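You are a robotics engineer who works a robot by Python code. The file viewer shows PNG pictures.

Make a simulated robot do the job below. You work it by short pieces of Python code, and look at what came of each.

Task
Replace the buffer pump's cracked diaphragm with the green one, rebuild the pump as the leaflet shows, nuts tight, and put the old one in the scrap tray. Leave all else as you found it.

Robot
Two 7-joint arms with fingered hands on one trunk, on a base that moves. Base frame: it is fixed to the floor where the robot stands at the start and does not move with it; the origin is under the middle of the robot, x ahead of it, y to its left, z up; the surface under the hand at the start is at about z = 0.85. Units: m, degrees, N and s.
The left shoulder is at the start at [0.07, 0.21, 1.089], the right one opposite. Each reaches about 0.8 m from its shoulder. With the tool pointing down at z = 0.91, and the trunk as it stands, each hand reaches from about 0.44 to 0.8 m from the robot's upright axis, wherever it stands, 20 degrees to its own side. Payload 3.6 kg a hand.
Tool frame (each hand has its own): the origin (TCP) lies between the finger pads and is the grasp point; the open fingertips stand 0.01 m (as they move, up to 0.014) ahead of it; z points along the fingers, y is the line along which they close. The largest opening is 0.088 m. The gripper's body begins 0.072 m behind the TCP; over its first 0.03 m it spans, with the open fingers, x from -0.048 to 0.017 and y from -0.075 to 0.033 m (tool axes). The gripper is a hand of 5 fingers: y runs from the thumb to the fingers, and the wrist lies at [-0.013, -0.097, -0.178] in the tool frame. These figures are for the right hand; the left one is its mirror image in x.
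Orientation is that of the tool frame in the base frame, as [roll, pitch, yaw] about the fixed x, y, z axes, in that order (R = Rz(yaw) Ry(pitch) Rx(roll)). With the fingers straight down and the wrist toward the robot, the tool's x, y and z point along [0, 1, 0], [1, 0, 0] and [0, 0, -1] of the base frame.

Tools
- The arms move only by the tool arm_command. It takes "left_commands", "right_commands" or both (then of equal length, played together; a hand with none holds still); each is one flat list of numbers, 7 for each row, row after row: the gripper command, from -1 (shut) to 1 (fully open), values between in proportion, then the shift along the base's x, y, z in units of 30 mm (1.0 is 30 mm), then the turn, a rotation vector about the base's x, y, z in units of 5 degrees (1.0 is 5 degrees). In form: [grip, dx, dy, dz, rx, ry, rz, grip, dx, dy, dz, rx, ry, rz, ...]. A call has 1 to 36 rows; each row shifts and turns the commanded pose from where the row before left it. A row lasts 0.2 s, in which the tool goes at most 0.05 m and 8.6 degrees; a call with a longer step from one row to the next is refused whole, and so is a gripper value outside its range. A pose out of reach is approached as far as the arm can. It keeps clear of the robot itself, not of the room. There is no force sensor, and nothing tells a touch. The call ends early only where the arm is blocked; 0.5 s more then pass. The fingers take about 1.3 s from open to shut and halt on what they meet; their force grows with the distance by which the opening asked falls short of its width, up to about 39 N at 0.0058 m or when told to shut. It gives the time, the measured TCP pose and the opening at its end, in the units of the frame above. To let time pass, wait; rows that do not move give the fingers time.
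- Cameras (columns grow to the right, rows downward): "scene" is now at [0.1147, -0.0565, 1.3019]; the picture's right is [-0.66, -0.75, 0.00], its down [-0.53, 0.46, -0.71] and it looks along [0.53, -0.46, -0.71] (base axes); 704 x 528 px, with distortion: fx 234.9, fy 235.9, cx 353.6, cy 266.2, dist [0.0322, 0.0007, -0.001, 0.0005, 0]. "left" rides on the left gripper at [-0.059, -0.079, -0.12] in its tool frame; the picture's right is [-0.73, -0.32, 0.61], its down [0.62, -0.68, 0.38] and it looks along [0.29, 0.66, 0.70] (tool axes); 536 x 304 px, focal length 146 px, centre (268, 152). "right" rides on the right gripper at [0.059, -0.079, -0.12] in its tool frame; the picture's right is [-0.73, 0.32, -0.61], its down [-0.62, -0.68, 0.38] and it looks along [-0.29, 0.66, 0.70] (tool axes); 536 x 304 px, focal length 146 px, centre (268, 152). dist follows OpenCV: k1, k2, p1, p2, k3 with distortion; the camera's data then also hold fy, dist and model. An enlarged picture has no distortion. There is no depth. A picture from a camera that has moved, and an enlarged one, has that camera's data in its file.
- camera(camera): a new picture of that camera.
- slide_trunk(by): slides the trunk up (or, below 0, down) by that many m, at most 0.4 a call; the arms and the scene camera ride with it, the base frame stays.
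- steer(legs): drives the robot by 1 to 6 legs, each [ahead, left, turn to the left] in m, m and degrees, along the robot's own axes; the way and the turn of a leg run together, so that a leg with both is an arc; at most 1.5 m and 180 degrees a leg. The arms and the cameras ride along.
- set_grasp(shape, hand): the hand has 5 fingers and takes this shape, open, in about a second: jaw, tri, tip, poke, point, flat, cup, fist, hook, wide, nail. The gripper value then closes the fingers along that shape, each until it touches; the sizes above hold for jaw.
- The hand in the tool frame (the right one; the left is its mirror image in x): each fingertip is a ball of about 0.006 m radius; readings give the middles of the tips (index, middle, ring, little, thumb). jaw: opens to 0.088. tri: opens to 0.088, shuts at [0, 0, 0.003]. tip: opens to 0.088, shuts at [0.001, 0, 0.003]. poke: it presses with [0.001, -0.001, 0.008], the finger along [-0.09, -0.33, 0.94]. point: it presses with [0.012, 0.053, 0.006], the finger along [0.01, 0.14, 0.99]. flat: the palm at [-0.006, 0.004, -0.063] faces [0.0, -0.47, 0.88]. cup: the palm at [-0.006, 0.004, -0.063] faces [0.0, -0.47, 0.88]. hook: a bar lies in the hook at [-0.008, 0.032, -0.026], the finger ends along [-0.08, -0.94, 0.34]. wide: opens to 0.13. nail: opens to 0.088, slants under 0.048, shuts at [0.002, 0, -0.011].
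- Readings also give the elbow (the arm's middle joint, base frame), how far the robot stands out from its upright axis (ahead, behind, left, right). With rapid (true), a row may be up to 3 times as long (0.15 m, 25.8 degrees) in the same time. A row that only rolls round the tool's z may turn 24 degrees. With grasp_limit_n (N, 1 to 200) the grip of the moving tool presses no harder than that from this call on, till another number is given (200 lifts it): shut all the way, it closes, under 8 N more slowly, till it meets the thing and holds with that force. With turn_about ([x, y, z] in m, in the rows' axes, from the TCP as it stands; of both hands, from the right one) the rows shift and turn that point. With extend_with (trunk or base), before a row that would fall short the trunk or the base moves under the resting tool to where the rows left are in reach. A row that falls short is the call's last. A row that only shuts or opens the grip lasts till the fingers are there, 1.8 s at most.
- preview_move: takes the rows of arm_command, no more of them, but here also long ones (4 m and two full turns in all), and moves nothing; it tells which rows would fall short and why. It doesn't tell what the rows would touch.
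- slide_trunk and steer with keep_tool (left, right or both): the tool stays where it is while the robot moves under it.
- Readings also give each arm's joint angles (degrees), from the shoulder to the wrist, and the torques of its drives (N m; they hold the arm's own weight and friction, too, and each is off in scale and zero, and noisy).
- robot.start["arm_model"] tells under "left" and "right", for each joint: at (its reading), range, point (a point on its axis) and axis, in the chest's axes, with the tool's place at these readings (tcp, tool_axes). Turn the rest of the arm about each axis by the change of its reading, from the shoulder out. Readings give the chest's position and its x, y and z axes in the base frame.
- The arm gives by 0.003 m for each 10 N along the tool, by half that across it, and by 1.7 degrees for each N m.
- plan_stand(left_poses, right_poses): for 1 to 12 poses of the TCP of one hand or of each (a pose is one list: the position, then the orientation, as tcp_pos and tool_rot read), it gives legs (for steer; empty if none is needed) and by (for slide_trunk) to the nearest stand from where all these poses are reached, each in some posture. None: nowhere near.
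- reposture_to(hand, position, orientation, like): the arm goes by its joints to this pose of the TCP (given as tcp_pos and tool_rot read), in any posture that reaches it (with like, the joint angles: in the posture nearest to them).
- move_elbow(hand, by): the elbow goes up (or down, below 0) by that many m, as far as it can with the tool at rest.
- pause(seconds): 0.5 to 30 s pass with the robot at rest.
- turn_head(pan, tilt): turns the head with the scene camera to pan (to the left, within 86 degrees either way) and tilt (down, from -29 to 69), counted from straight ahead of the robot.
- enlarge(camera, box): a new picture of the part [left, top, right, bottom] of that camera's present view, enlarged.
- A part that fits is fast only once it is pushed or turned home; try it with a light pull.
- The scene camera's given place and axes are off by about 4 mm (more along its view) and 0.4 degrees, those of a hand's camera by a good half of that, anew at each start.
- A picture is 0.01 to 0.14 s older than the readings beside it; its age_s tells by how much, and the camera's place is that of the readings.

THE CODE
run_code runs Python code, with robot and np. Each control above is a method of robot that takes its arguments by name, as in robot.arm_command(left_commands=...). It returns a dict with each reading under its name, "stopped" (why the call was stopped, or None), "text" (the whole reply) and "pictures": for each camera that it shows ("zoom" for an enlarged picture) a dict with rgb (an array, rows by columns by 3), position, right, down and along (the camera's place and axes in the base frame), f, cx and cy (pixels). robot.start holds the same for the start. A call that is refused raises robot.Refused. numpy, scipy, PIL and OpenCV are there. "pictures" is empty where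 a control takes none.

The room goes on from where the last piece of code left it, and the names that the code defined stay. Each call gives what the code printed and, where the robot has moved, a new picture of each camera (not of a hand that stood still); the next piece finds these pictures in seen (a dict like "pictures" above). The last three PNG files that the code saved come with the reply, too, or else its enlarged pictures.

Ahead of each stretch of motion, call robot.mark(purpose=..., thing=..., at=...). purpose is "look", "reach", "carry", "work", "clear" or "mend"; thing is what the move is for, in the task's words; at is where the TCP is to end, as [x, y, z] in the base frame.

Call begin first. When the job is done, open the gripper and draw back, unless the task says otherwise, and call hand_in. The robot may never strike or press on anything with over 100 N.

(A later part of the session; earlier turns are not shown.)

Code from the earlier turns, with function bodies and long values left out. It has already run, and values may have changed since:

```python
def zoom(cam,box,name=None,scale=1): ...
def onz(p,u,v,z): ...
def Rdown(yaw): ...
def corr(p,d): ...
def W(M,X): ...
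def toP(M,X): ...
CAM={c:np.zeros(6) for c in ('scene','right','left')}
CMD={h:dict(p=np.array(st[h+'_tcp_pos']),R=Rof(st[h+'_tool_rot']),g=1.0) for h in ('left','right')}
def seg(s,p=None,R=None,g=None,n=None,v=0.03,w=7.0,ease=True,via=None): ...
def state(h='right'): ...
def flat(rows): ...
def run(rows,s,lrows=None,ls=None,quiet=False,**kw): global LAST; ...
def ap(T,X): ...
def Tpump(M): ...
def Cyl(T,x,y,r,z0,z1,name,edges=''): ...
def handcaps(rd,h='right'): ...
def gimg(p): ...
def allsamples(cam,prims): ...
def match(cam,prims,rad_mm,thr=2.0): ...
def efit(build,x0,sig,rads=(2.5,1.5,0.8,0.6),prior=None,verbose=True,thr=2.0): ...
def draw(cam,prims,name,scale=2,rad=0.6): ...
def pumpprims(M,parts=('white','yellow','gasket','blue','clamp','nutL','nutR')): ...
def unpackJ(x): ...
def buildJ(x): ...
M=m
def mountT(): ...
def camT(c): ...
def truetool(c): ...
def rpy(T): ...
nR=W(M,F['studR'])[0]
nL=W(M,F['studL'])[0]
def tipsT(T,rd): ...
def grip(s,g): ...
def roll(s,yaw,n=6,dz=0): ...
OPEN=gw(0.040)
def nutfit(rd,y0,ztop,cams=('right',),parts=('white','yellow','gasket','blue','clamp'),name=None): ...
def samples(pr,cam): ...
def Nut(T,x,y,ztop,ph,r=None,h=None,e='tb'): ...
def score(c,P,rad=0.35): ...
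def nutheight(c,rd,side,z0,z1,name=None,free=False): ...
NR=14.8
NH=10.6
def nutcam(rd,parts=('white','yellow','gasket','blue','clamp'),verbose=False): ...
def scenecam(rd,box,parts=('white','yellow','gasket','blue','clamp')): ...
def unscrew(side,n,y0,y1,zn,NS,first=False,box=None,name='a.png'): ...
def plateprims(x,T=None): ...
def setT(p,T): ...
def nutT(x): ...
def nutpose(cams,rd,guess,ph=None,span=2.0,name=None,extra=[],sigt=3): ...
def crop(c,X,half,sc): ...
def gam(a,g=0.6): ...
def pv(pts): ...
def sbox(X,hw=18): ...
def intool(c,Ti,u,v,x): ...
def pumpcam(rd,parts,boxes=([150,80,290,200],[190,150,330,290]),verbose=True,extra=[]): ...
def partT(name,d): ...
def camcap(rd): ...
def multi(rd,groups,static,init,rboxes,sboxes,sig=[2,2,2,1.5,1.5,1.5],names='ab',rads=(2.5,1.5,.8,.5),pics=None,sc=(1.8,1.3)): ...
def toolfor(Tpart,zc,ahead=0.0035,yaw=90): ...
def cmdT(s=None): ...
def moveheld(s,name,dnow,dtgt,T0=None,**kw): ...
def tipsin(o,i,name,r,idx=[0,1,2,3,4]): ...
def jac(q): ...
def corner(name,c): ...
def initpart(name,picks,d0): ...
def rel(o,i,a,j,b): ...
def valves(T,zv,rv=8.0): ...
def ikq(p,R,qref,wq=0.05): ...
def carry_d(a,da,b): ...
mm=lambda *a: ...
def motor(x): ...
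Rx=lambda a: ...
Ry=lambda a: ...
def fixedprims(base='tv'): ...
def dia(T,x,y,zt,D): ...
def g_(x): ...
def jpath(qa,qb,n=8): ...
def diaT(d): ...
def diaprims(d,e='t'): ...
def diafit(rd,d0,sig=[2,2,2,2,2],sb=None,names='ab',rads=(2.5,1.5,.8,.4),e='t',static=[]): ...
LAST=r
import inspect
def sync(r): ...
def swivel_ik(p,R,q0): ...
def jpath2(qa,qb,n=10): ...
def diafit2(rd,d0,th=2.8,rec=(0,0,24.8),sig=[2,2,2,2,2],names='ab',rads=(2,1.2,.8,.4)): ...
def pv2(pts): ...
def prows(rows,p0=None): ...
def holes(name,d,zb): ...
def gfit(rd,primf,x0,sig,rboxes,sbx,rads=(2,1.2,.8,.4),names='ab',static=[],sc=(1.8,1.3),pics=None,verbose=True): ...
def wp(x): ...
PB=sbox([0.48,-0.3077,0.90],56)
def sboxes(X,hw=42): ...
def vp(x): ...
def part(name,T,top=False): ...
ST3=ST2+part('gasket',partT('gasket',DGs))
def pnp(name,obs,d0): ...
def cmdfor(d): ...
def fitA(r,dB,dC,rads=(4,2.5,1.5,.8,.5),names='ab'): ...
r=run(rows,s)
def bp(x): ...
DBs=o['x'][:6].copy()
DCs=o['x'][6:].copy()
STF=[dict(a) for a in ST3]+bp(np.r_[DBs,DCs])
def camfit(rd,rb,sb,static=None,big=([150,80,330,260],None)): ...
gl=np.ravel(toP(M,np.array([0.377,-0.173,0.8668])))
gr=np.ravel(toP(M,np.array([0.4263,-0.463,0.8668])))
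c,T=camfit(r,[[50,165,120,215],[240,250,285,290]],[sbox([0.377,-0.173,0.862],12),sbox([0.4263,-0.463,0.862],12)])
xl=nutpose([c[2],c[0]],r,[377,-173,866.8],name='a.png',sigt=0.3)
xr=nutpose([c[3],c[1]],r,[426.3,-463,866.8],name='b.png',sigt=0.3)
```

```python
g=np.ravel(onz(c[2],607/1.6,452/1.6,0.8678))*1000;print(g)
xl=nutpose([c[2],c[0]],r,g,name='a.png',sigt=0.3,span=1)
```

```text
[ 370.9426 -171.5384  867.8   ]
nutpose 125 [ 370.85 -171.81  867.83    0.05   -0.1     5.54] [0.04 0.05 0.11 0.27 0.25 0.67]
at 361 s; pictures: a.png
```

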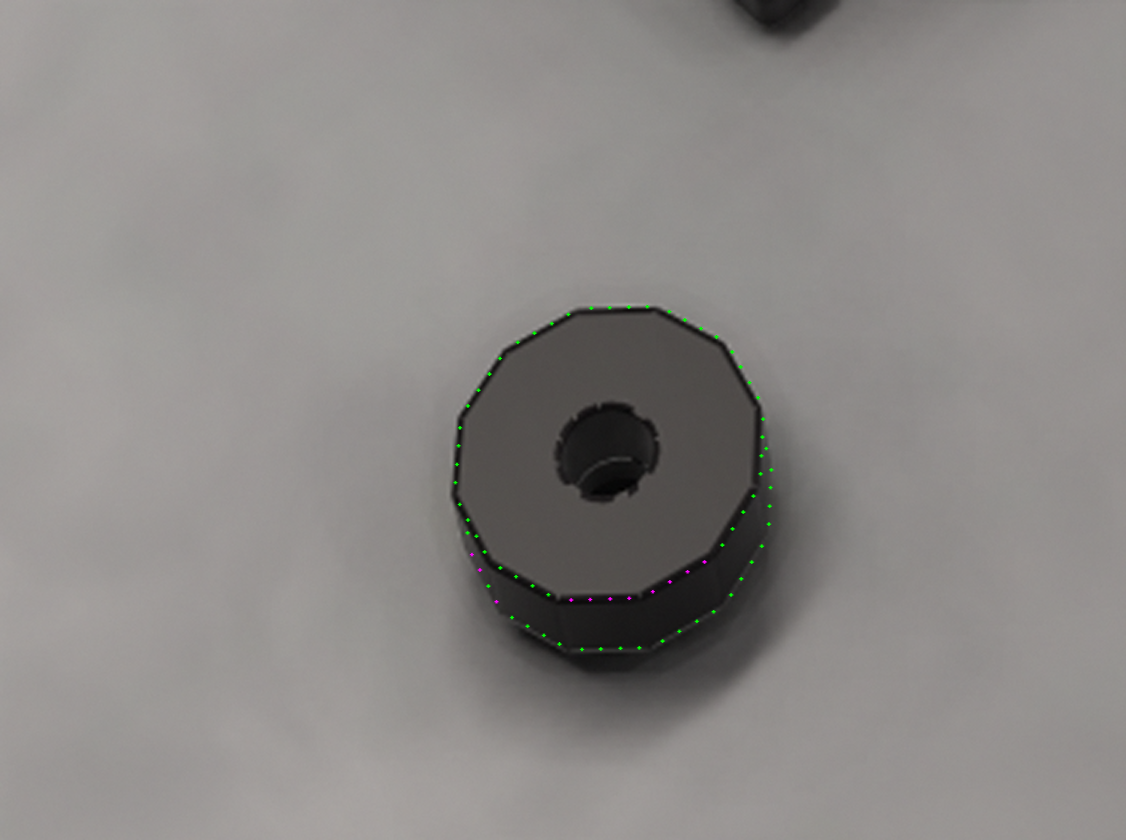

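```python
pN=np.array([xl[0],xl[1],xl[2]-1.9])/1000
robot.mark(purpose='reach',thing='left nut',at=pN.round(4).tolist())
r=robot.set_grasp(shape='tri',hand='right');LAST.update(r)
s=state();s['g']=OPEN;off=np.array([-0.0005,0.0008,0.0025])
rows=seg(s,pN-off+[0,0,0.024],Rdown(155),n=11,via=[[0.40,-0.21,1.04],pN+[-0.003,0.005,0.12]])
prows(rows)
print(robot.preview_move(right_commands=flat(rows))['text'][:100])
r=run(rows,s)
def nutfit(r,guess,ph=None,span=1,sigt=0.3,static=None,extra=[],names='ab'):
    c,T=camfit(r,[[215,148,295,212]],[sbox(np.array(guess)/1000-[0,0,0.004],12)],static=static,big=([130,60,400,300],None))
    x=nutpose(c,r,guess,ph=ph,span=span,sigt=sigt,extra=extra)
    hc=[dict(h,r=h['r']*0.8) for h in handcaps(r)]
    if 'a' in names: draw(c[0],[Nut(nutT(x),0,0,0,x[5])]+hc,'a.png',1.6,0.3)
    if 'b' in names: draw(c[1],[Nut(nutT(x),0,0,0,x[5])]+hc+camcap(r),'b.png',1.0,0.3)
    print('TCP - nut top',(T[:3,3]*1000-x[:3]).round(2),'tips',(ap(np.linalg.inv(nutT(x))@T,np.array(r['right_fingertips'])[[0,1,4]])*1000).round(1).tolist())
    return x,T,c
x,T,c=nutfit(r,xl[:3],ph=xl[5])
```

```text
[[0.451, -0.293, 1.022], [0.442, -0.277, 1.024], [0.429, -0.257, 1.024], [0.415, -0.235, 1.02], [0.4, -0.213, 1.009], [0.387, -0.195, 0.991], [0.378, -0.182, 0.967], [0.374, -0.175, 0.941], [0.371, -0.172, 0.918], [0.371, -0.172, 0.9], [0.371, -0.173, 0.887]]
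every row is in reach
right fingertips at the last pose, as now bent (base frame): [[0.385, -0.123, 
t=364.2 right p=[ 0.3696 -0.1717  0.8892] err=[-1.7  0.9  1.8] rot=[179.8, 0.0, 155.1] rerr=[ 0.18 -0.08  0.1 ] w=0.0397 q=[  80   71 -111  129   69  -32   -3] stop=None
true tool [ 0.3716 -0.1731  0.8885] [179.93   0.04 154.95] d [ 0.3 -0.5  1.1] [ 0.45  0.87 -0.77 -0.05  0.02 -0.   -0.25  0.34  0.31 -0.01 -0.01  0.03]
nutpose 104 [ 371.52 -171.74  866.63   -0.1     0.25    5.6 ] [0.09 0.05 0.17 0.28 0.28 0.86]
TCP - nut top [ 0.08 -1.4  21.91] tips [[5.1, 25.5, 18.5], [18.3, 18.4, 19.3], [-11.6, -24.7, 18.7]]
at 364 s; pictures: scene, right, a.png, b.png
```

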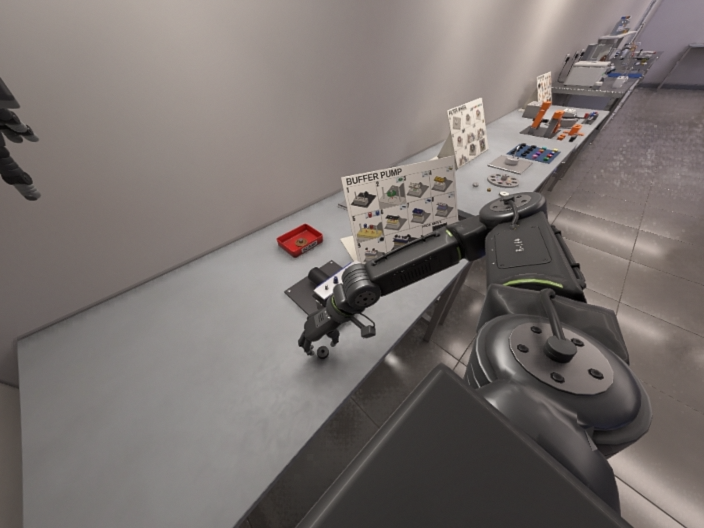

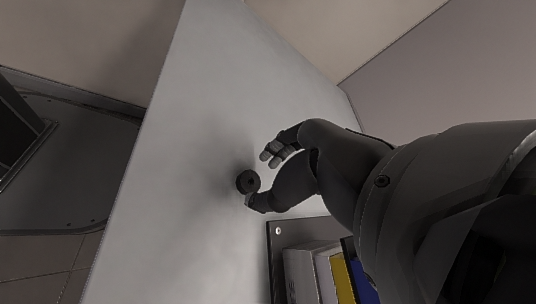

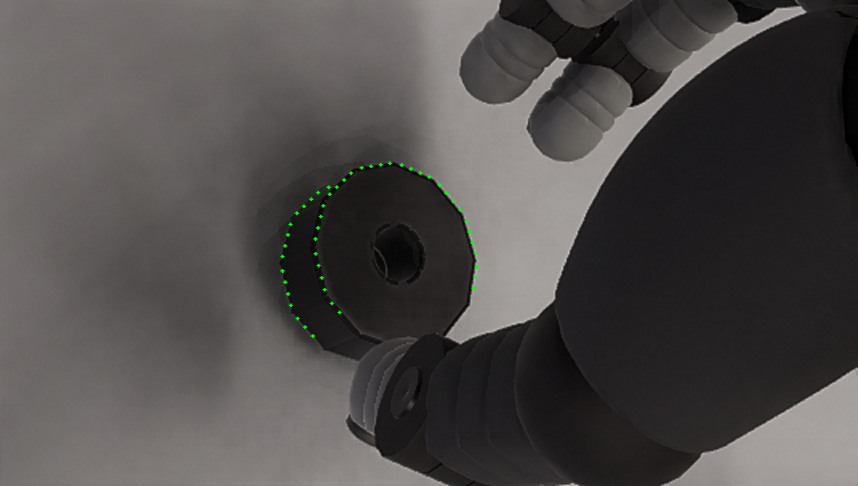

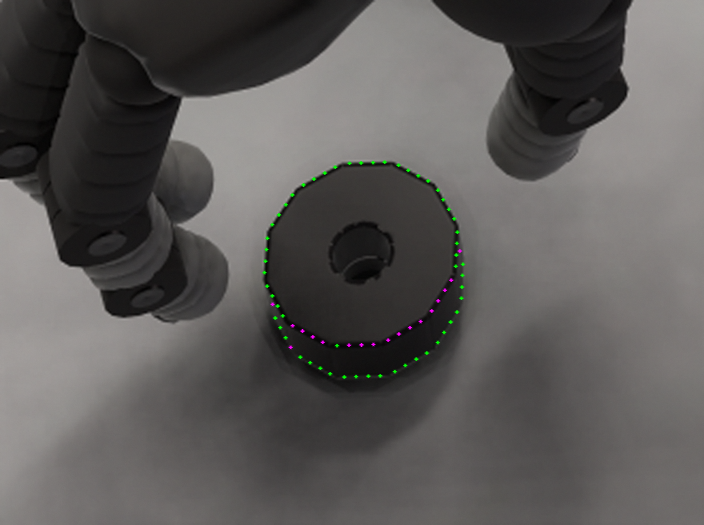

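```python
s=state()
r=run(seg(s,s['p']+[0,0.0008,-0.0245],n=4),s)
x,T,c=nutfit(r,x[:3],ph=x[5],names='')
dz=T[2,3]*1000-x[2];print(dz)
assert -4<dz<-0.3 and np.linalg.norm(T[:2,3]*1000-x[:2])<3
s=state();r=run(grip(s,-1),s,grasp_limit_n=14);print(r['right_fingertips'])
robot.mark(purpose='carry',thing='left nut onto the left stud',at=[0.4555,-0.2562,0.979])
s=state();off=np.array([-0.0005,0.0008,0.0022])
p0=s['p'].copy();pt=np.array([nL[0],nL[1],0.977+0.0147+0.004-0.002])-off
rows=seg(s,pt,Rdown(155),v=0.03,via=[p0+[0,0,0.16],pt+[-0.03,0.03,0.035]])
prows(rows)
r=run(rows,s)
NIP=[Cyl(Tpump(M),0,y,6.5,M['zh'],M['zn'],'nip','') for y in (-M['n'],M['n'])]
x,T,c=nutfit(r,[nL[0]*1000,nL[1]*1000,995.7],span=3,sigt=2,extra=NIP);print('off',x[:2]-nL[:2]*1000)
```

```text
t=365.9 right p=[ 0.3698 -0.1702  0.8649] err=[-1.5  1.6  2. ] rot=[179.8, 0.0, 155.0] rerr=[ 0.18 -0.08  0.  ] w=0.0397 q=[  76   69 -111  127   65  -30   -1] stop=None
true tool [ 0.3715 -0.1714  0.8648] [179.85   0.12 154.94] d [0.2 0.4 1.9] [ 0.9   0.37 -0.46 -0.02  0.03 -0.02 -0.28  0.39  0.42 -0.01 -0.01  0.03]
nutpose 101 [ 371.82 -171.87  866.07   -0.17    0.34    5.78] [0.09 0.05 0.15 0.27 0.25 0.88]
TCP - nut top [-0.29  0.48 -1.28] tips [[4.8, 27.4, -4.6], [18.1, 20.3, -3.8], [-11.8, -22.8, -4.6]]
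-1.2768207846677342
t=367.5 right p=[ 0.3697 -0.1702  0.8648] err=[-1.6  1.6  1.9] rot=[179.8, 0.0, 155.0] rerr=[ 0.18 -0.08  0.  ] w=0.0224 q=[  76   69 -111  127   64  -30   -1] stop=None
[[0.008, 0.0163, 0.003], [-0.0067, 0.0174, 0.003], [-0.021, -0.0058, -0.0508], [-0.0307, -0.0075, -0.056], [-0.0005, -0.0175, 0.0012]]
[[0.371, -0.172, 0.875], [0.372, -0.172, 0.892], [0.374, -0.174, 0.913], [0.377, -0.177, 0.938], [0.382, -0.183, 0.963], [0.392, -0.193, 0.987], [0.406, -0.207, 1.004], [0.423, -0.224, 1.009], [0.438, -0.239, 1.006], [0.449, -0.25, 0.998], [0.456, -0.257, 0.992]]
t=370.2 right p=[ 0.454  -0.2546  0.9929] err=[-2.   2.4  1.4] rot=[179.7, 0.0, 155.0] rerr=[ 0.27 -0.13  0.  ] w=0.0214 q=[ 88  75 -97 113 107 -50 -36] stop=None
true tool [ 0.4545 -0.2554  0.9929] [179.84   0.05 154.98] d [-1.5  1.5  1.4] [ 0.68 -0.15  0.04 -0.03  0.03 -0.02 -0.48  0.46  0.42 -0.    0.01  0.01]
nutpose 64 [ 456.29 -255.35  995.11    0.67    1.69   11.1 ] [0.11 0.09 0.15 0.52 0.38 1.22]
TCP - nut top [-1.79 -0.1  -2.17] tips [[-1.6, 16.4, -5.0], [13.2, 11.7, -5.6], [-8.6, -16.2, -3.5]]
off [0.8367 0.8442]
at 370 s; pictures: scene, right, a.png, b.png
```

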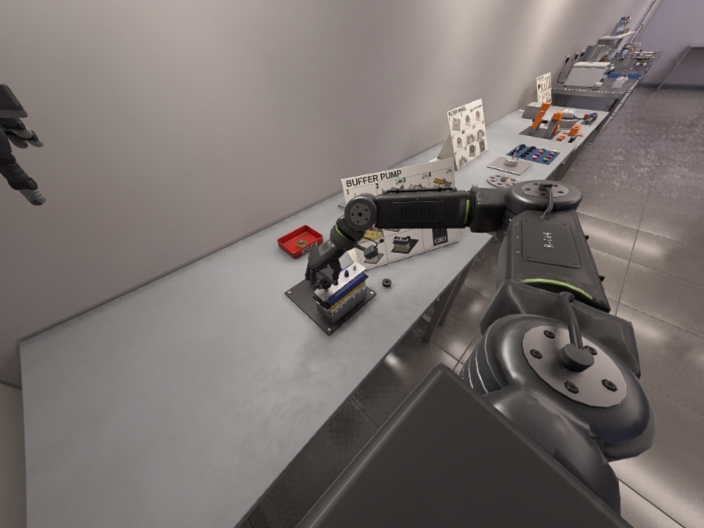

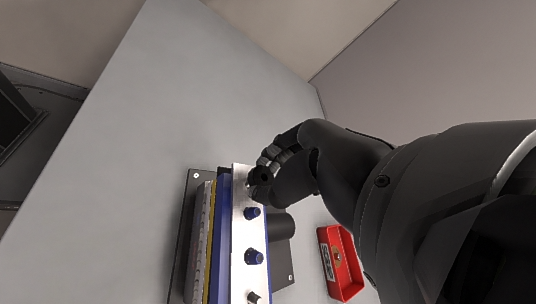

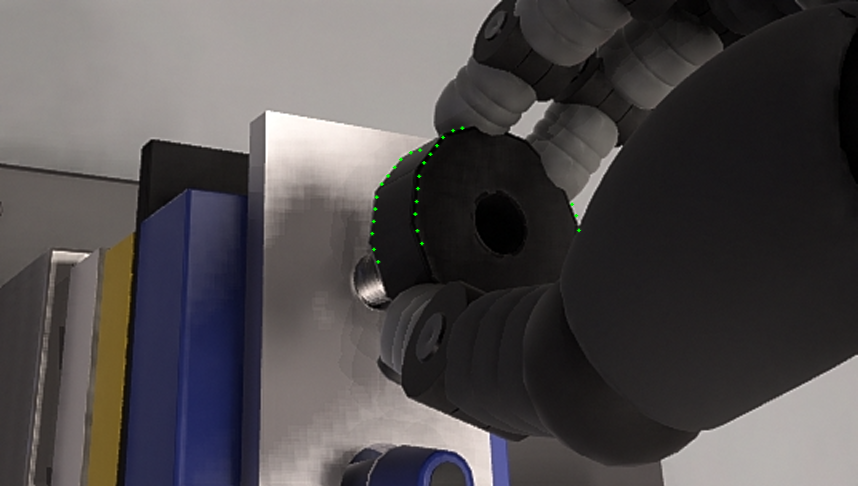

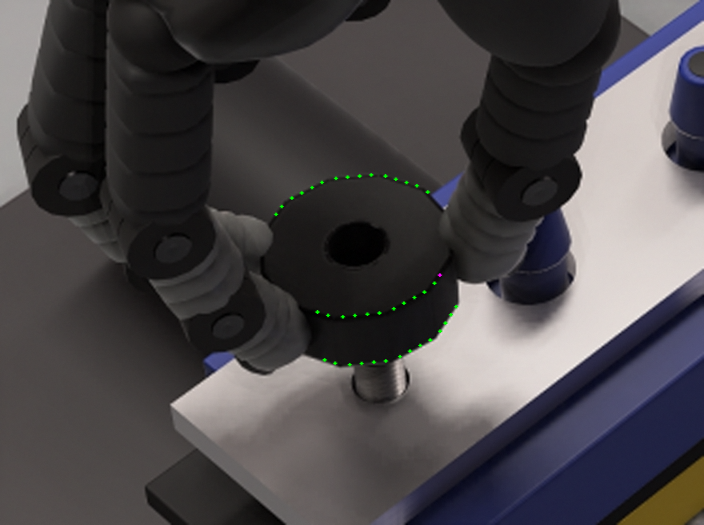

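```python
def movenut(s,x,tgt,**kw):
    T=nutT(list(tgt)+[0,0])@np.linalg.inv(nutT(x))@cmdT(s);return seg(s,T[:3,3],T[:3,:3],**kw)
s=state()
rows=movenut(s,x,[nL[0]*1000,nL[1]*1000-0.2,993.0],n=2,ease=False)
rows+=seg(s,s['p']+[0,0,-0.0045],n=2,ease=False)
r=run(rows,s)
x,T,c=nutfit(r,[nL[0]*1000,nL[1]*1000,989],span=1,sigt=2,extra=NIP);print('off',x[:2]-nL[:2]*1000,r['right_joint torques'])
```

```text
t=371.4 right p=[ 0.4545 -0.257   0.9863] err=[-0.7  1.1  1.4] rot=[179.8, 1.7, 154.9] rerr=[ 0.14  0.07 -0.1 ] w=0.0225 q=[ 88  76 -97 114 105 -49 -36] stop=None
true tool [ 0.4546 -0.2567  0.9878] [179.82   1.66 154.94] d [-0.6  1.4  2.9] [-0.33 -0.84 -0.31  0.01 -0.01  0.02 -0.52  0.44  0.33  0.    0.    0.01]
nutpose 70 [ 456.1  -256.34  989.78    0.83    2.12   11.79] [0.11 0.08 0.14 0.47 0.34 1.17]
TCP - nut top [-1.51 -0.38 -1.93] tips [[-1.1, 17.3, -5.6], [12.6, 11.9, -4.2], [-8.3, -16.5, -3.2]]
off [ 0.6444 -0.1498] [6.31, -0.22, 4.56, -0.33, 0.05, 0.45, -0.11]
at 371 s; pictures: scene, right, a.png, b.png
```

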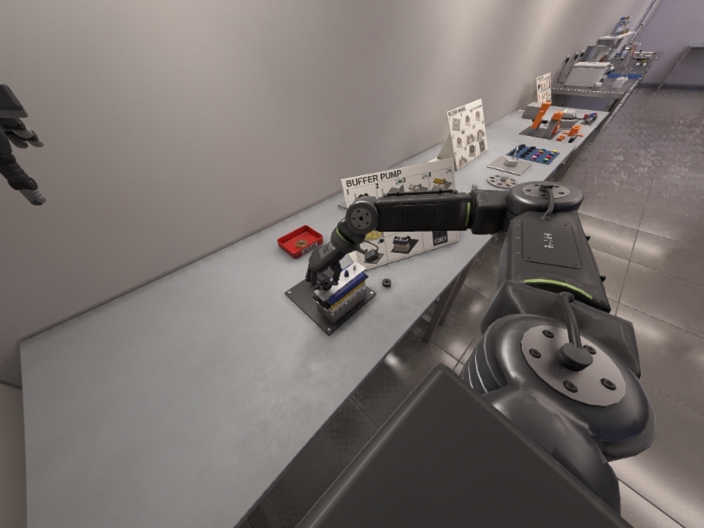

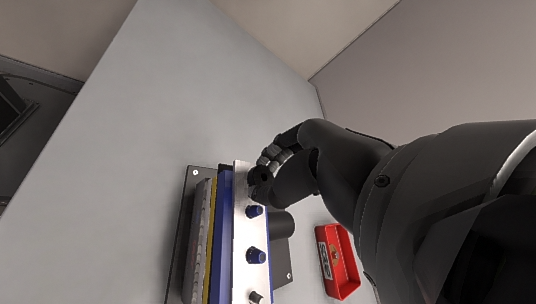

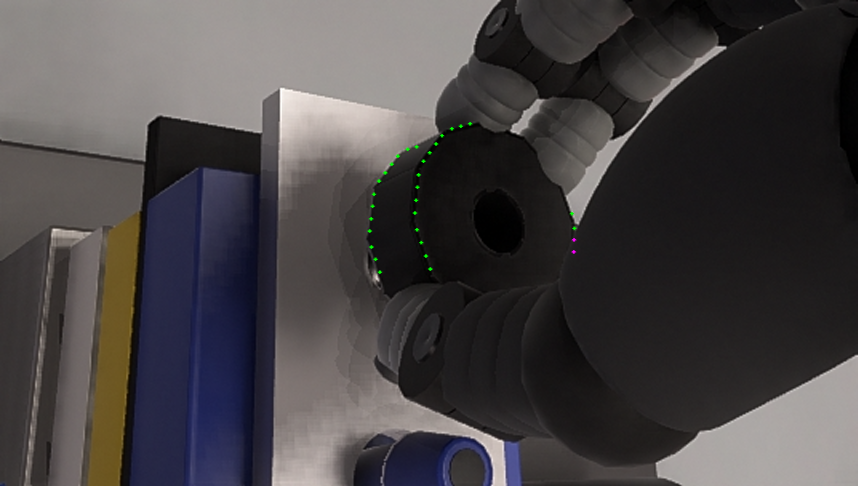

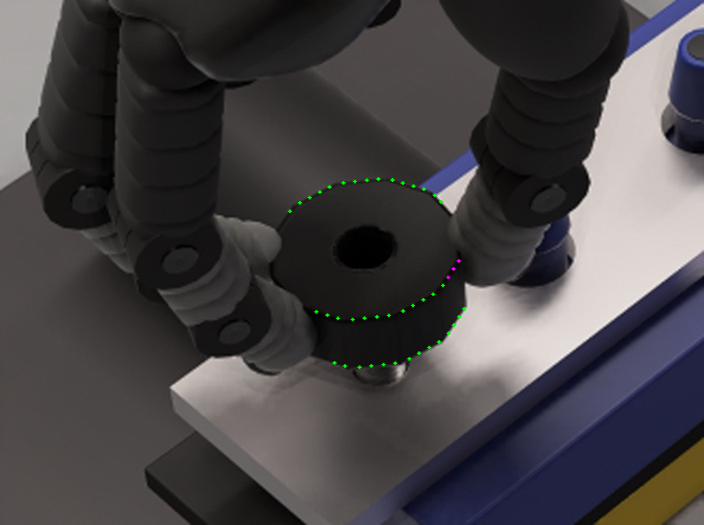

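```python
s=state()
rows=seg(s,s['p']+[0.0003,0.0002,-0.0098],Rdown(155),n=4)
r=run(rows,s)
x,T,c=nutfit(r,[nL[0]*1000,nL[1]*1000,980.6],span=1,sigt=2,extra=NIP);print('off',x[:2]-nL[:2]*1000,r['right_joint torques'])
```

```text
t=372.6 right p=[ 0.4545 -0.2548  0.9783] err=[-1.   3.1  3.2] rot=[179.8, 0.1, 155.0] rerr=[ 0.14 -0.18  0.  ] w=0.0222 q=[ 86  75 -97 112 107 -48 -38] stop=None
true tool [ 0.4548 -0.2558  0.9786] [179.83   0.16 155.02] d [-0.7  2.1  3.5] [ 0.03  0.15 -0.09 -0.04 -0.01 -0.03 -0.42  0.46  0.25  0.    0.    0.01]
nutpose 67 [ 454.97 -255.81  981.78    1.19    0.81   10.26] [0.11 0.08 0.15 0.46 0.33 1.15]
TCP - nut top [-0.17  0.02 -3.13] tips [[-0.6, 17.2, -6.5], [12.6, 11.7, -6.2], [-8.2, -15.6, -5.2]]
off [-0.4879  0.3746] [6.91, -0.05, 4.7, -1.26, -0.28, 0.79, -0.2]
at 373 s; pictures: scene, right, a.png, b.png
```

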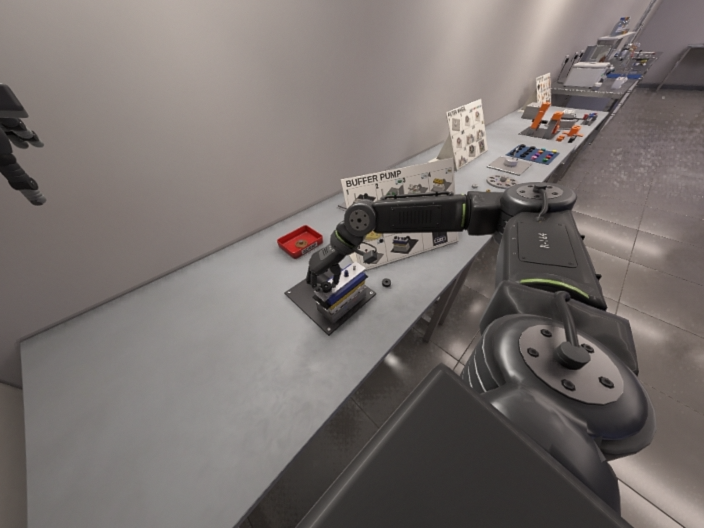

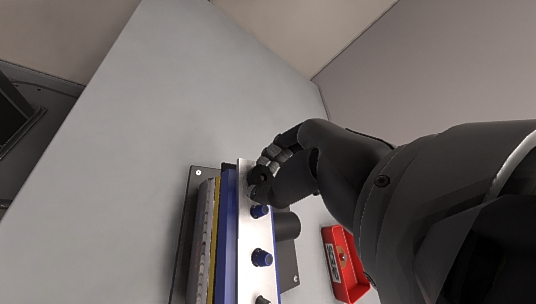

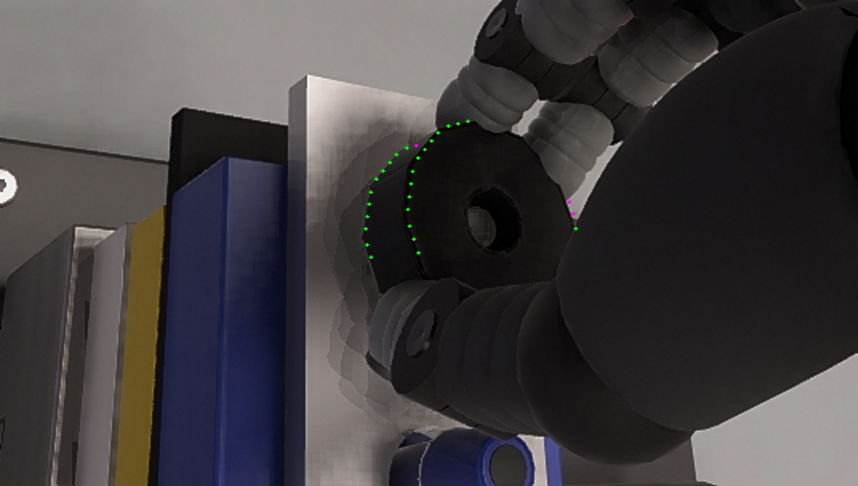

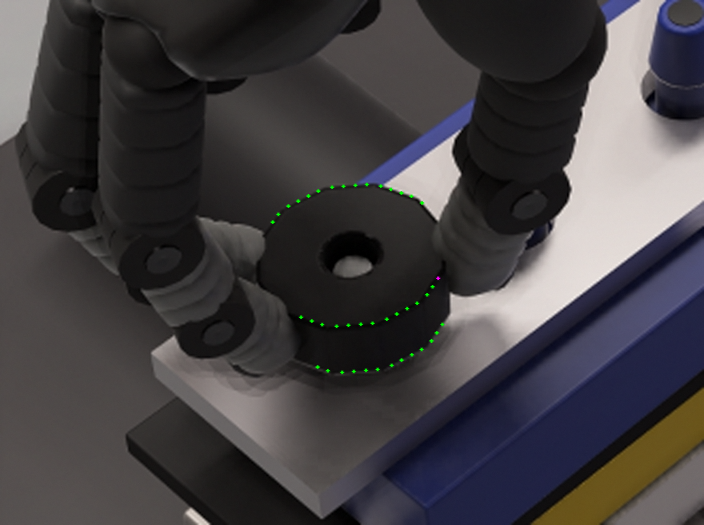

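```python
def nutz(r,side,z0,z1,names='',ph=None):
    N=(nL if side>0 else nR)*1000
    c,T=camfit(r,[[215,148,295,212]],[sbox(N/1000-[0,0,0.002],12)],big=([130,60,400,300],None))
    hc=[dict(h,r=h['r']*0.85) for h in handcaps(r)]+NIP;cc=camcap(r)
    def P(x): return [Nut(nutT([N[0]+x[2],N[1]+x[3],x[0],0,0]),0,0,0,x[1])]
    occ=[hc,hc+cc]
    cand=sorted(((sum(score(ci,P([z,p,0,0])+o_,0.4) for ci,o_ in zip(c,occ)),z,p) for z in np.arange(z0,z1,0.4) for p in (range(0,30,5) if ph is None else [ph])),reverse=True)
    x,sd=efit(lambda x:[(ci,P(x)+o_) for ci,o_ in zip(c,occ)],[cand[0][1],cand[0][2],0,0],[2,10,.25,.25],rads=(.7,.4),verbose=False)
    sc=[score(ci,P(x)+o_,0.3) for ci,o_ in zip(c,occ)]
    print('nut top %.2f phase %.1f off'%(x[0],x[1]%30),x[2:].round(2),'n',sc,'TCP-top',(T[:3,3]*1000-[N[0],N[1],x[0]]).round(1))
    if 'a' in names: draw(c[0],P(x)+occ[0],'a.png',1.6,0.3)
    if 'b' in names: draw(c[1],P(x)+occ[1],'b.png',1.0,0.3)
    return x,T
z0,T=nutz(r,+1,979,983.5)
robot.mark(purpose='work',thing='screw the left nut down',at=[0.4555,-0.2562,0.975])
s=state();rows=roll(s,48,dz=-0.0004)
print(robot.preview_move(right_commands=flat(rows))['text'][:60])
r=run(rows,s);print(r['right_joint torques'],r['right_fingertips'])
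z1,T=nutz(r,+1,978.5,983.5,'ab')
```

```text
true tool [ 0.4548 -0.2558  0.9786] [179.83   0.16 155.02] d [-0.7  2.1  3.5] [ 0.03  0.15 -0.1  -0.04 -0.01 -0.03 -0.4   0.43  0.21  0.    0.    0.01]
nut top 980.93 phase 9.2 off [0.06 0.1 ] n [18, 32] TCP-top [-0.7  0.4 -2.3]
every row is in reach
right fingertips at the last pose, as 
t=374.5 right p=[ 0.4564 -0.2544  0.9765] err=[0.9 3.5 1.8] rot=[179.9, 0.0, 48.1] rerr=[-0.07 -0.07  0.1 ] w=0.0214 q=[ 116   51 -134  130   54  -81  126] stop=None
[6.35, -3.33, 2.52, -0.22, 0.19, -0.42, -0.14] [[0.0082, 0.0147, 0.0028], [-0.0072, 0.0165, 0.0029], [-0.0218, -0.004, -0.0542], [-0.031, -0.0043, -0.0589], [-0.0001, -0.0171, 0.0016]]
true tool [ 0.4555 -0.2543  0.978 ] [179.69   0.01  48.08] d [0.  3.6 3.3] [ 0.84  0.14  0.02  0.03  0.03 -0.04 -0.71  0.51  0.38 -0.   -0.    0.01]
nut top 980.49 phase 27.9 off [0.11 0.12] n [24, 16] TCP-top [ 0.1  1.9 -2.5]
at 375 s; pictures: scene, right, a.png, b.png
```

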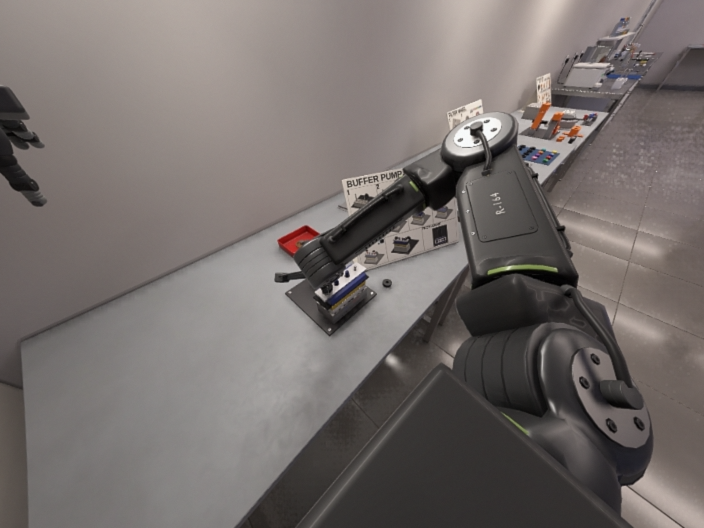

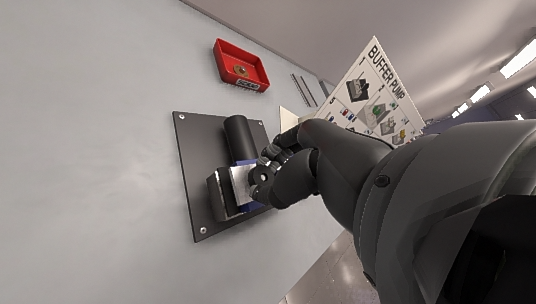

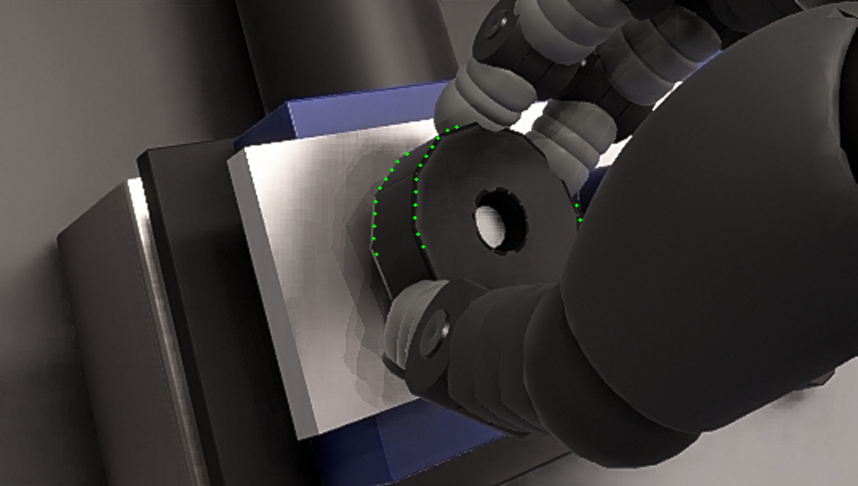

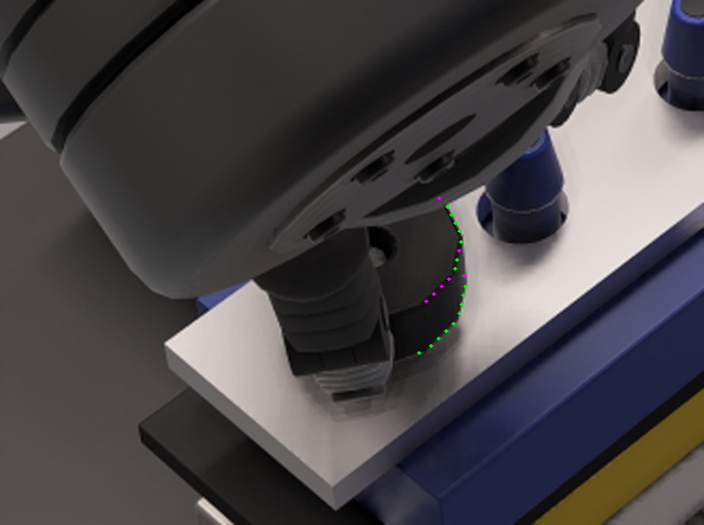

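```python
HL=[(980.93,9.2),(980.49,27.9)]
def back(side,zn,dxy=(0,0)):
    s=state();rows=grip(s,OPEN)
    rr=roll(s,155 if side>0 else 141,dz=(zn-2.0-3.0)/1000-s['p'][2])
    for q in rr: q[1]+=dxy[0]/0.03/len(rr);q[2]+=dxy[1]/0.03/len(rr)
    s['p']=s['p']+[dxy[0],dxy[1],0]
    return s,rows+rr
def cycle(side,zn,y1=None,**kw):
    s=state();rows=grip(s,-1)+roll(s,y1 or (48 if side>0 else 34),dz=-0.0004)+grip(s,OPEN)
    rows+=roll(s,155 if side>0 else 141,dz=(zn-0.37-2.0-3.0)/1000-s['p'][2])
    return run(rows,s,quiet=True,**kw)
s,rows=back(+1,980.5,(0.0002,-0.001));r=run(rows,s)
x,T=nutz(r,+1,979.5,981.7);zn=x[0];HL.append((x[0],x[1]%30))
for i in range(3):
    r=cycle(+1,zn);x,T=nutz(r,+1,zn-1.2,zn+0.8,'ab');d=x[0]-zn;zn=x[0];HL.append((x[0],x[1]%30));print(r['time'],round(d,2))
    if d>-0.1 or d<-0.7: break
```

```text
t=377.3 right p=[ 0.4546 -0.2565  0.9778] err=[-1.1  2.4  2.3] rot=[179.6, 0.1, 155.3] rerr=[ 0.32 -0.26  0.3 ] w=0.0398 q=[ 106   73 -120  112  113  -43  -41] stop=None
true tool [ 0.4549 -0.2573  0.9783] [179.59   0.07 155.27] d [-0.8  1.6  2.8] [ 0.4  -0.62 -0.41 -0.02  0.01 -0.04 -0.48  0.44  0.36  0.    0.    0.  ]
nut top 980.62 phase 26.3 off [0.06 0.17] n [46, 62] TCP-top [-0.5 -1.1 -2.3]
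true tool [ 0.4541 -0.2576  0.9775] [179.95   0.22 155.08] d [-1.6  1.3  2.3] [-0.26 -0.52 -0.68 -0.02 -0.03 -0.   -0.44  0.48  0.33  0.    0.    0.01]
nut top 980.38 phase 14.4 off [-0.02  0.23] n [51, 61] TCP-top [-1.3 -1.4 -2.8]
382.4 -0.24
true tool [ 0.4551 -0.2578  0.9771] [179.68   0.03 155.18] d [-0.6  1.1  2.1] [-0.4   0.39 -0.42 -0.06 -0.02  0.01 -0.47  0.4   0.34  0.01  0.    0.  ]
nut top 980.03 phase 7.4 off [-0.   0.2] n [43, 67] TCP-top [-0.4 -1.6 -2.9]
387.6 -0.35
true tool [ 0.456  -0.2573  0.9765] [-179.97    0.5   155.22] d [0.3 1.6 1.9] [ 0.48 -0.05 -0.46 -0.02 -0.01  0.   -0.46  0.52  0.34  0.01  0.    0.01]
nut top 979.68 phase 25.7 off [-0.07  0.19] n [46, 61] TCP-top [ 0.5 -1.1 -3.1]
392.4 -0.35
at 392 s; pictures: scene, right, a.png, b.png
```

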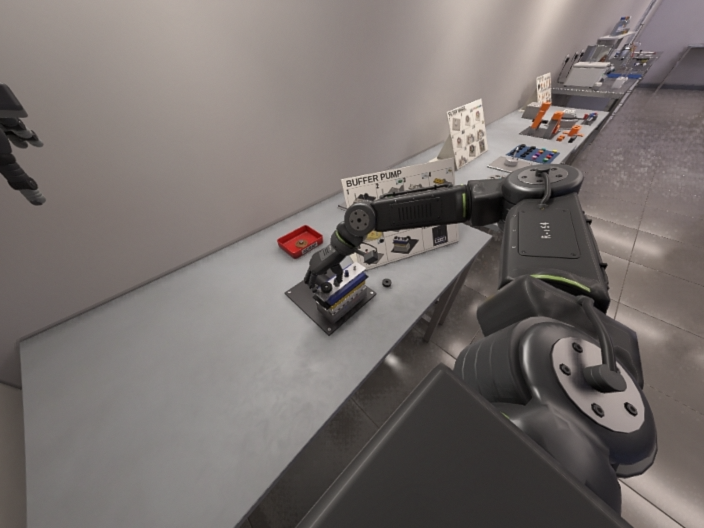

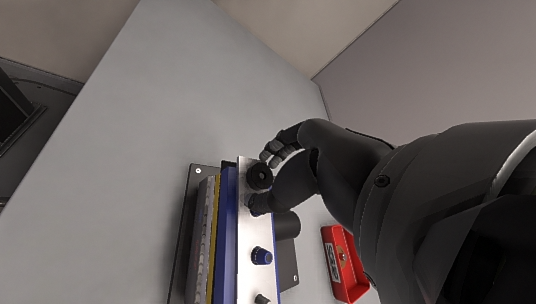

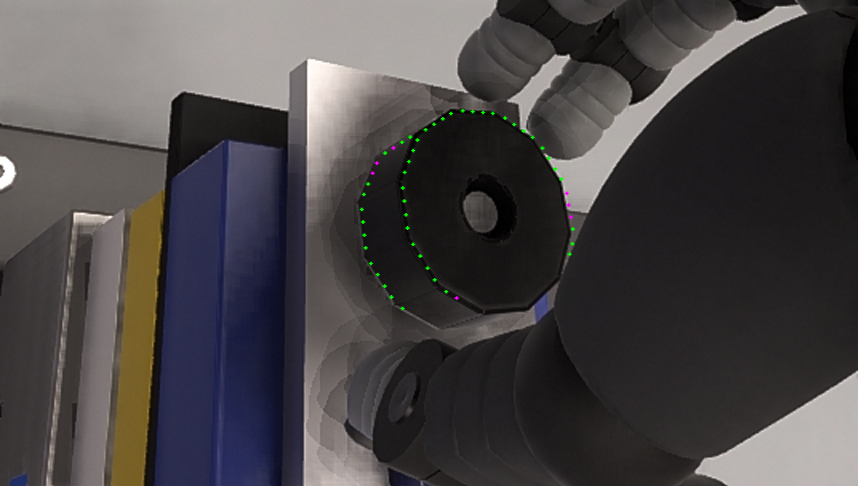

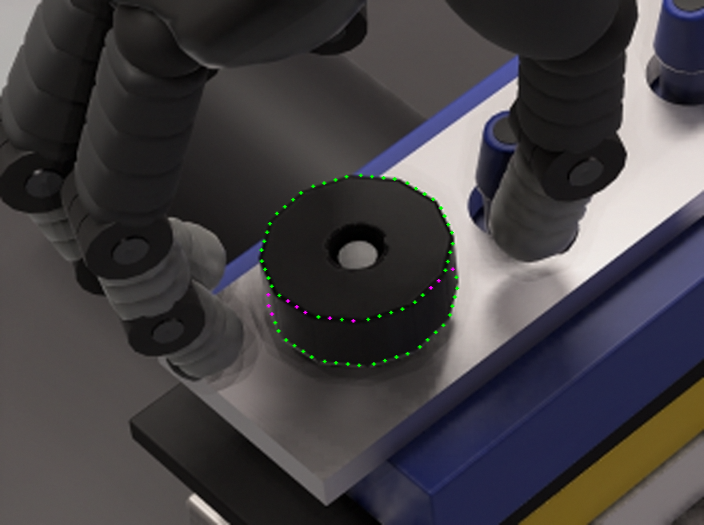

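```python
def cycle(side,zn,y1=None,**kw):
    s=state();rows=grip(s,-1)+roll(s,y1 or (48 if side>0 else 34),dz=-0.0004)+grip(s,OPEN)
    rows+=roll(s,155 if side>0 else 141,dz=(zn-0.35-2.0-2.2)/1000-s['p'][2])
    return run(rows,s,quiet=True,**kw)
for i in range(6):
    r=cycle(+1,zn);x,T=nutz(r,+1,zn-1.2,zn+0.8,'ab');d=x[0]-zn;zn=x[0];HL.append((x[0],x[1]%30));print(r['time'],round(d,2))
    if d>-0.15 or d<-0.7 or zn<977.75: break
```

```text
true tool [ 0.455  -0.2569  0.9761] [-179.92   -0.14  155.24] d [-0.7  2.   0.9] [ 0.06  0.07 -1.1  -0.06  0.   -0.   -0.48  0.49  0.33  0.01  0.    0.01]
nut top 979.21 phase 15.5 off [0.02 0.16] n [41, 65] TCP-top [-0.5 -0.7 -3.2]
397.4 -0.47
true tool [ 0.4554 -0.2585  0.9761] [179.66   0.09 155.22] d [-0.4  0.4  1.5] [-0.17 -0.16 -0.71 -0.04 -0.01  0.01 -0.47  0.5   0.35  0.01  0.   -0.  ]
nut top 978.90 phase 0.5 off [-0.06  0.23] n [59, 61] TCP-top [-0.1 -2.3 -2.8]
402.4 -0.31
true tool [ 0.4555 -0.258   0.9753] [179.96  -0.05 155.3 ] d [-0.3  0.9  1. ] [ 0.1  -0.37 -0.98 -0.04  0.    0.01 -0.5   0.52  0.41  0.01  0.    0.01]
nut top 978.59 phase 24.2 off [-0.04  0.23] n [50, 58] TCP-top [ 0.  -1.8 -3.3]
407.2 -0.31
true tool [ 0.4554 -0.2573  0.9767] [179.76   0.34 155.28] d [-0.4  1.6  2.7] [-0.6  -0.01 -0.82 -0.04 -0.01 -0.02 -0.43  0.49  0.38  0.01  0.    0.  ]
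nut top 978.31 phase 19.8 off [-0.14  0.24] n [50, 63] TCP-top [-0.1 -1.1 -1.6]
412.4 -0.28
true tool [ 0.4552 -0.2575  0.976 ] [179.65   0.08 155.05] d [-0.6  1.4  2.2] [ 0.28  0.01 -0.21 -0.02  0.   -0.02 -0.45  0.5   0.34  0.01  0.    0.  ]
nut top 977.91 phase 5.9 off [-0.03  0.22] n [46, 63] TCP-top [-0.3 -1.3 -1.9]
417.4 -0.4
true tool [ 0.4556 -0.2577  0.9751] [179.63  -0.04 155.22] d [-0.1  1.2  1.8] [ 0.21  0.32 -0.31 -0.05  0.02  0.02 -0.56  0.48  0.28  0.    0.01  0.01]
nut top 977.55 phase 26.3 off [0.04 0.19] n [47, 61] TCP-top [ 0.1 -1.5 -2.4]
422.6 -0.36
at 423 s; pictures: scene, a.png, b.png
```

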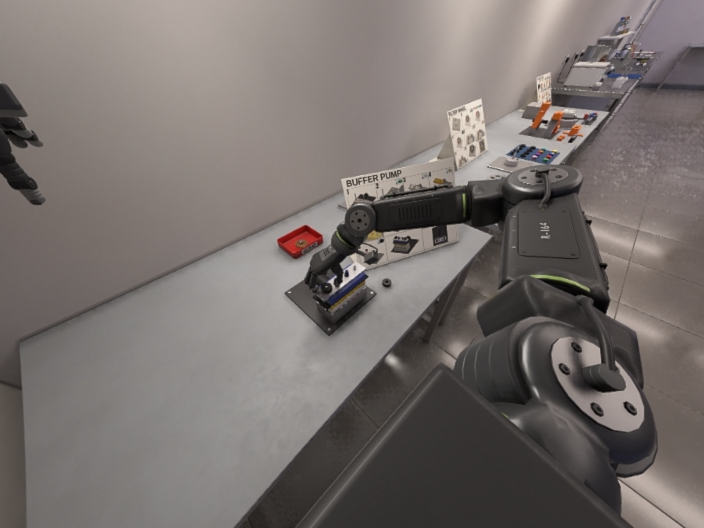

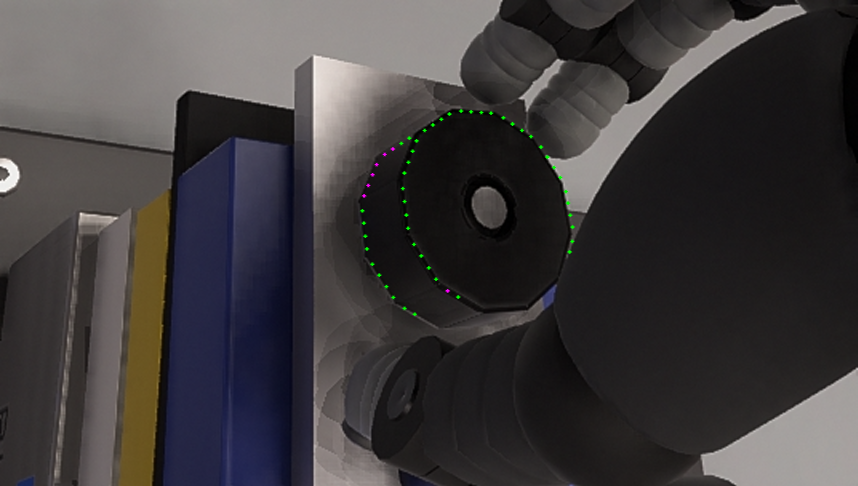

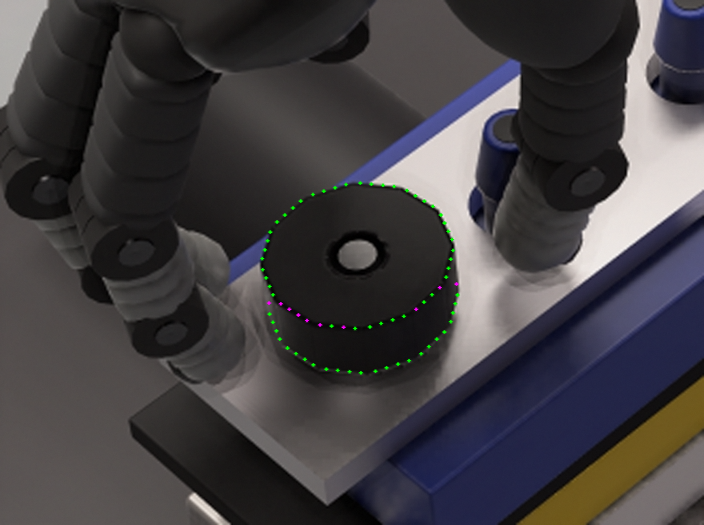

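```python
s=state();rows=grip(s,-1)+roll(s,48,dz=-0.0003)
r=run(rows,s);print(r['right_joint torques'],r['right_fingertips'])
x,T=nutz(r,+1,976.3,978.2,'a');HL.append((x[0],x[1]%30))
robot.mark(purpose='clear',thing='left nut',at=[0.4555,-0.2585,1.01])
s=state();rows=grip(s,OPEN)+seg(s,s['p']+[0,0,0.028],n=2,ease=False)
print(robot.preview_move(right_commands=flat(rows))['text'][:200])
s2={k:(v.copy() if hasattr(v,'copy') else v) for k,v in s.items()}
pN=np.array([xr[0],xr[1],866.8-1.9])/1000;off=np.array([-0.0003,0.0008,0.002])
go=seg(s2,pN-off+[0,0,0.024],Rdown(141),n=13,via=[[0.44,-0.33,1.04],pN+[-0.005,-0.01,0.15]])
prows(go,s['p'])
print(robot.preview_move(right_commands=flat(rows+go))['text'][:200])
```

```text
t=425.4 right p=[ 0.4553 -0.2568  0.9735] err=[-0.4  2.1  0.4] rot=[179.8, 0.1, 48.1] rerr=[-0.21 -0.08  0.1 ] w=0.0199 q=[ 116   51 -134  129   54  -81  125] stop=None
[8.07, -3.51, 3.48, -1.34, -0.37, -0.4, 0.01] [[0.0069, 0.0149, 0.0037], [-0.0087, 0.0149, 0.0026], [-0.021, -0.0042, -0.054], [-0.0312, -0.0038, -0.0588], [-0.003, -0.018, 0.0024]]
true tool [ 0.4553 -0.256   0.9748] [179.89   0.2   48.25] d [-0.5  2.9  1.7] [ 1.37  0.97 -0.32 -0.01  0.09  0.01 -0.6   0.17  0.28 -0.02  0.01 -0.01]
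nut top 977.18 phase 15.9 off [0.18 0.1 ] n [32, 12] TCP-top [-0.2  0.2 -2.4]
every row is in reach
right fingertips at the last pose, as now bent (base frame): [[0.471, -0.262, 0.999], [0.461, -0.273, 0.999], [0.438, -0.27, 1.057], [0.431, -0.277, 1.062], [0.44, -0.246, 1.0]]
[[0.453, -0.269, 1.006], [0.45, -0.285, 1.012], [0.447, -0.306, 1.016], [0.442, -0.33, 1.018], [0.438, -0.356, 1.016], [0.434, -0.383, 1.009], [0.431, -0.409, 0.997], [0.428, -0.432, 0.98], [0.426, -0.448, 0.959], [0.425, -0.458, 0.936], [0.425, -0.462, 0.916], [0.426, -0.463, 0.899], [0.426, -0.463, 0.887]]
every row is in reach
right fingertips at the last pose, as now bent (base frame): [[0.429, -0.445, 0.885], [0.441, -0.454, 0.885], [0.439, -0.477, 0.943], [0.447, -0.483, 0.947], [0.416, -0.476, 0.88
at 425 s; pictures: scene, right, a.png
```

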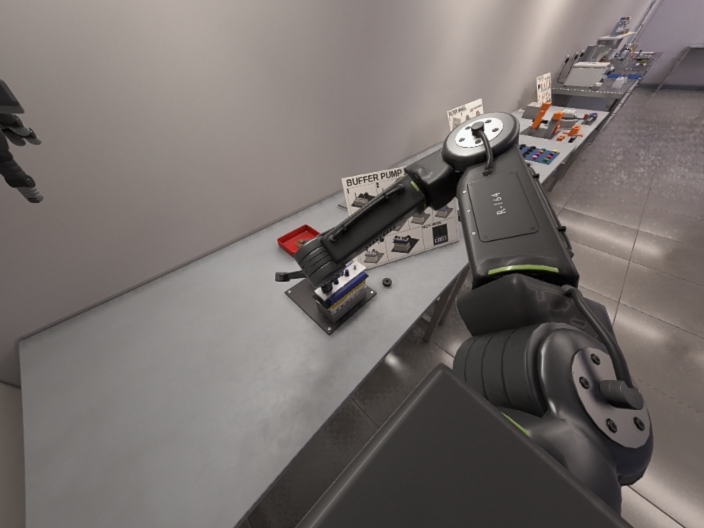

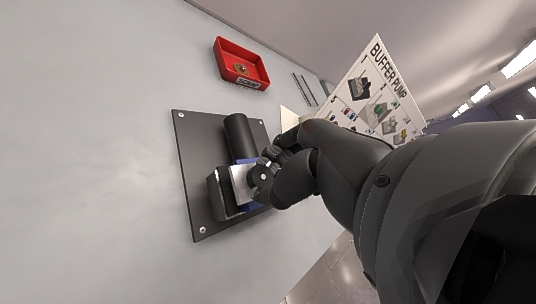

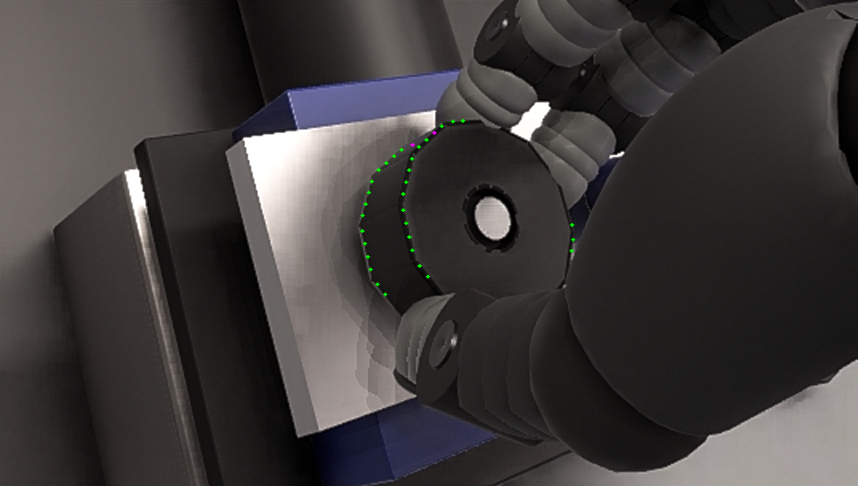

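```python
r=run(rows,s)
robot.mark(purpose='reach',thing='right nut',at=pN.round(4).tolist())
r=run(go,s2)
x,T,c=nutfit(r,[xr[0]+0.5,xr[1]-0.3,867],ph=xr[5])
```

```text
t=427.6 right p=[ 0.4553 -0.2575  1.002 ] err=[-0.4  1.4  0.9] rot=[180.0, 0.3, 48.1] rerr=[-0.22  0.2   0.1 ] w=0.0395 q=[ 122   51 -135  130   59  -81  123] stop=None
Traceback (most recent call last):
  File "code183", line 3, in <module>
    r=run(go,s2)
Refused: row 5 steps farther than a row can; nothing moved
at 428 s; pictures: scene, right
```

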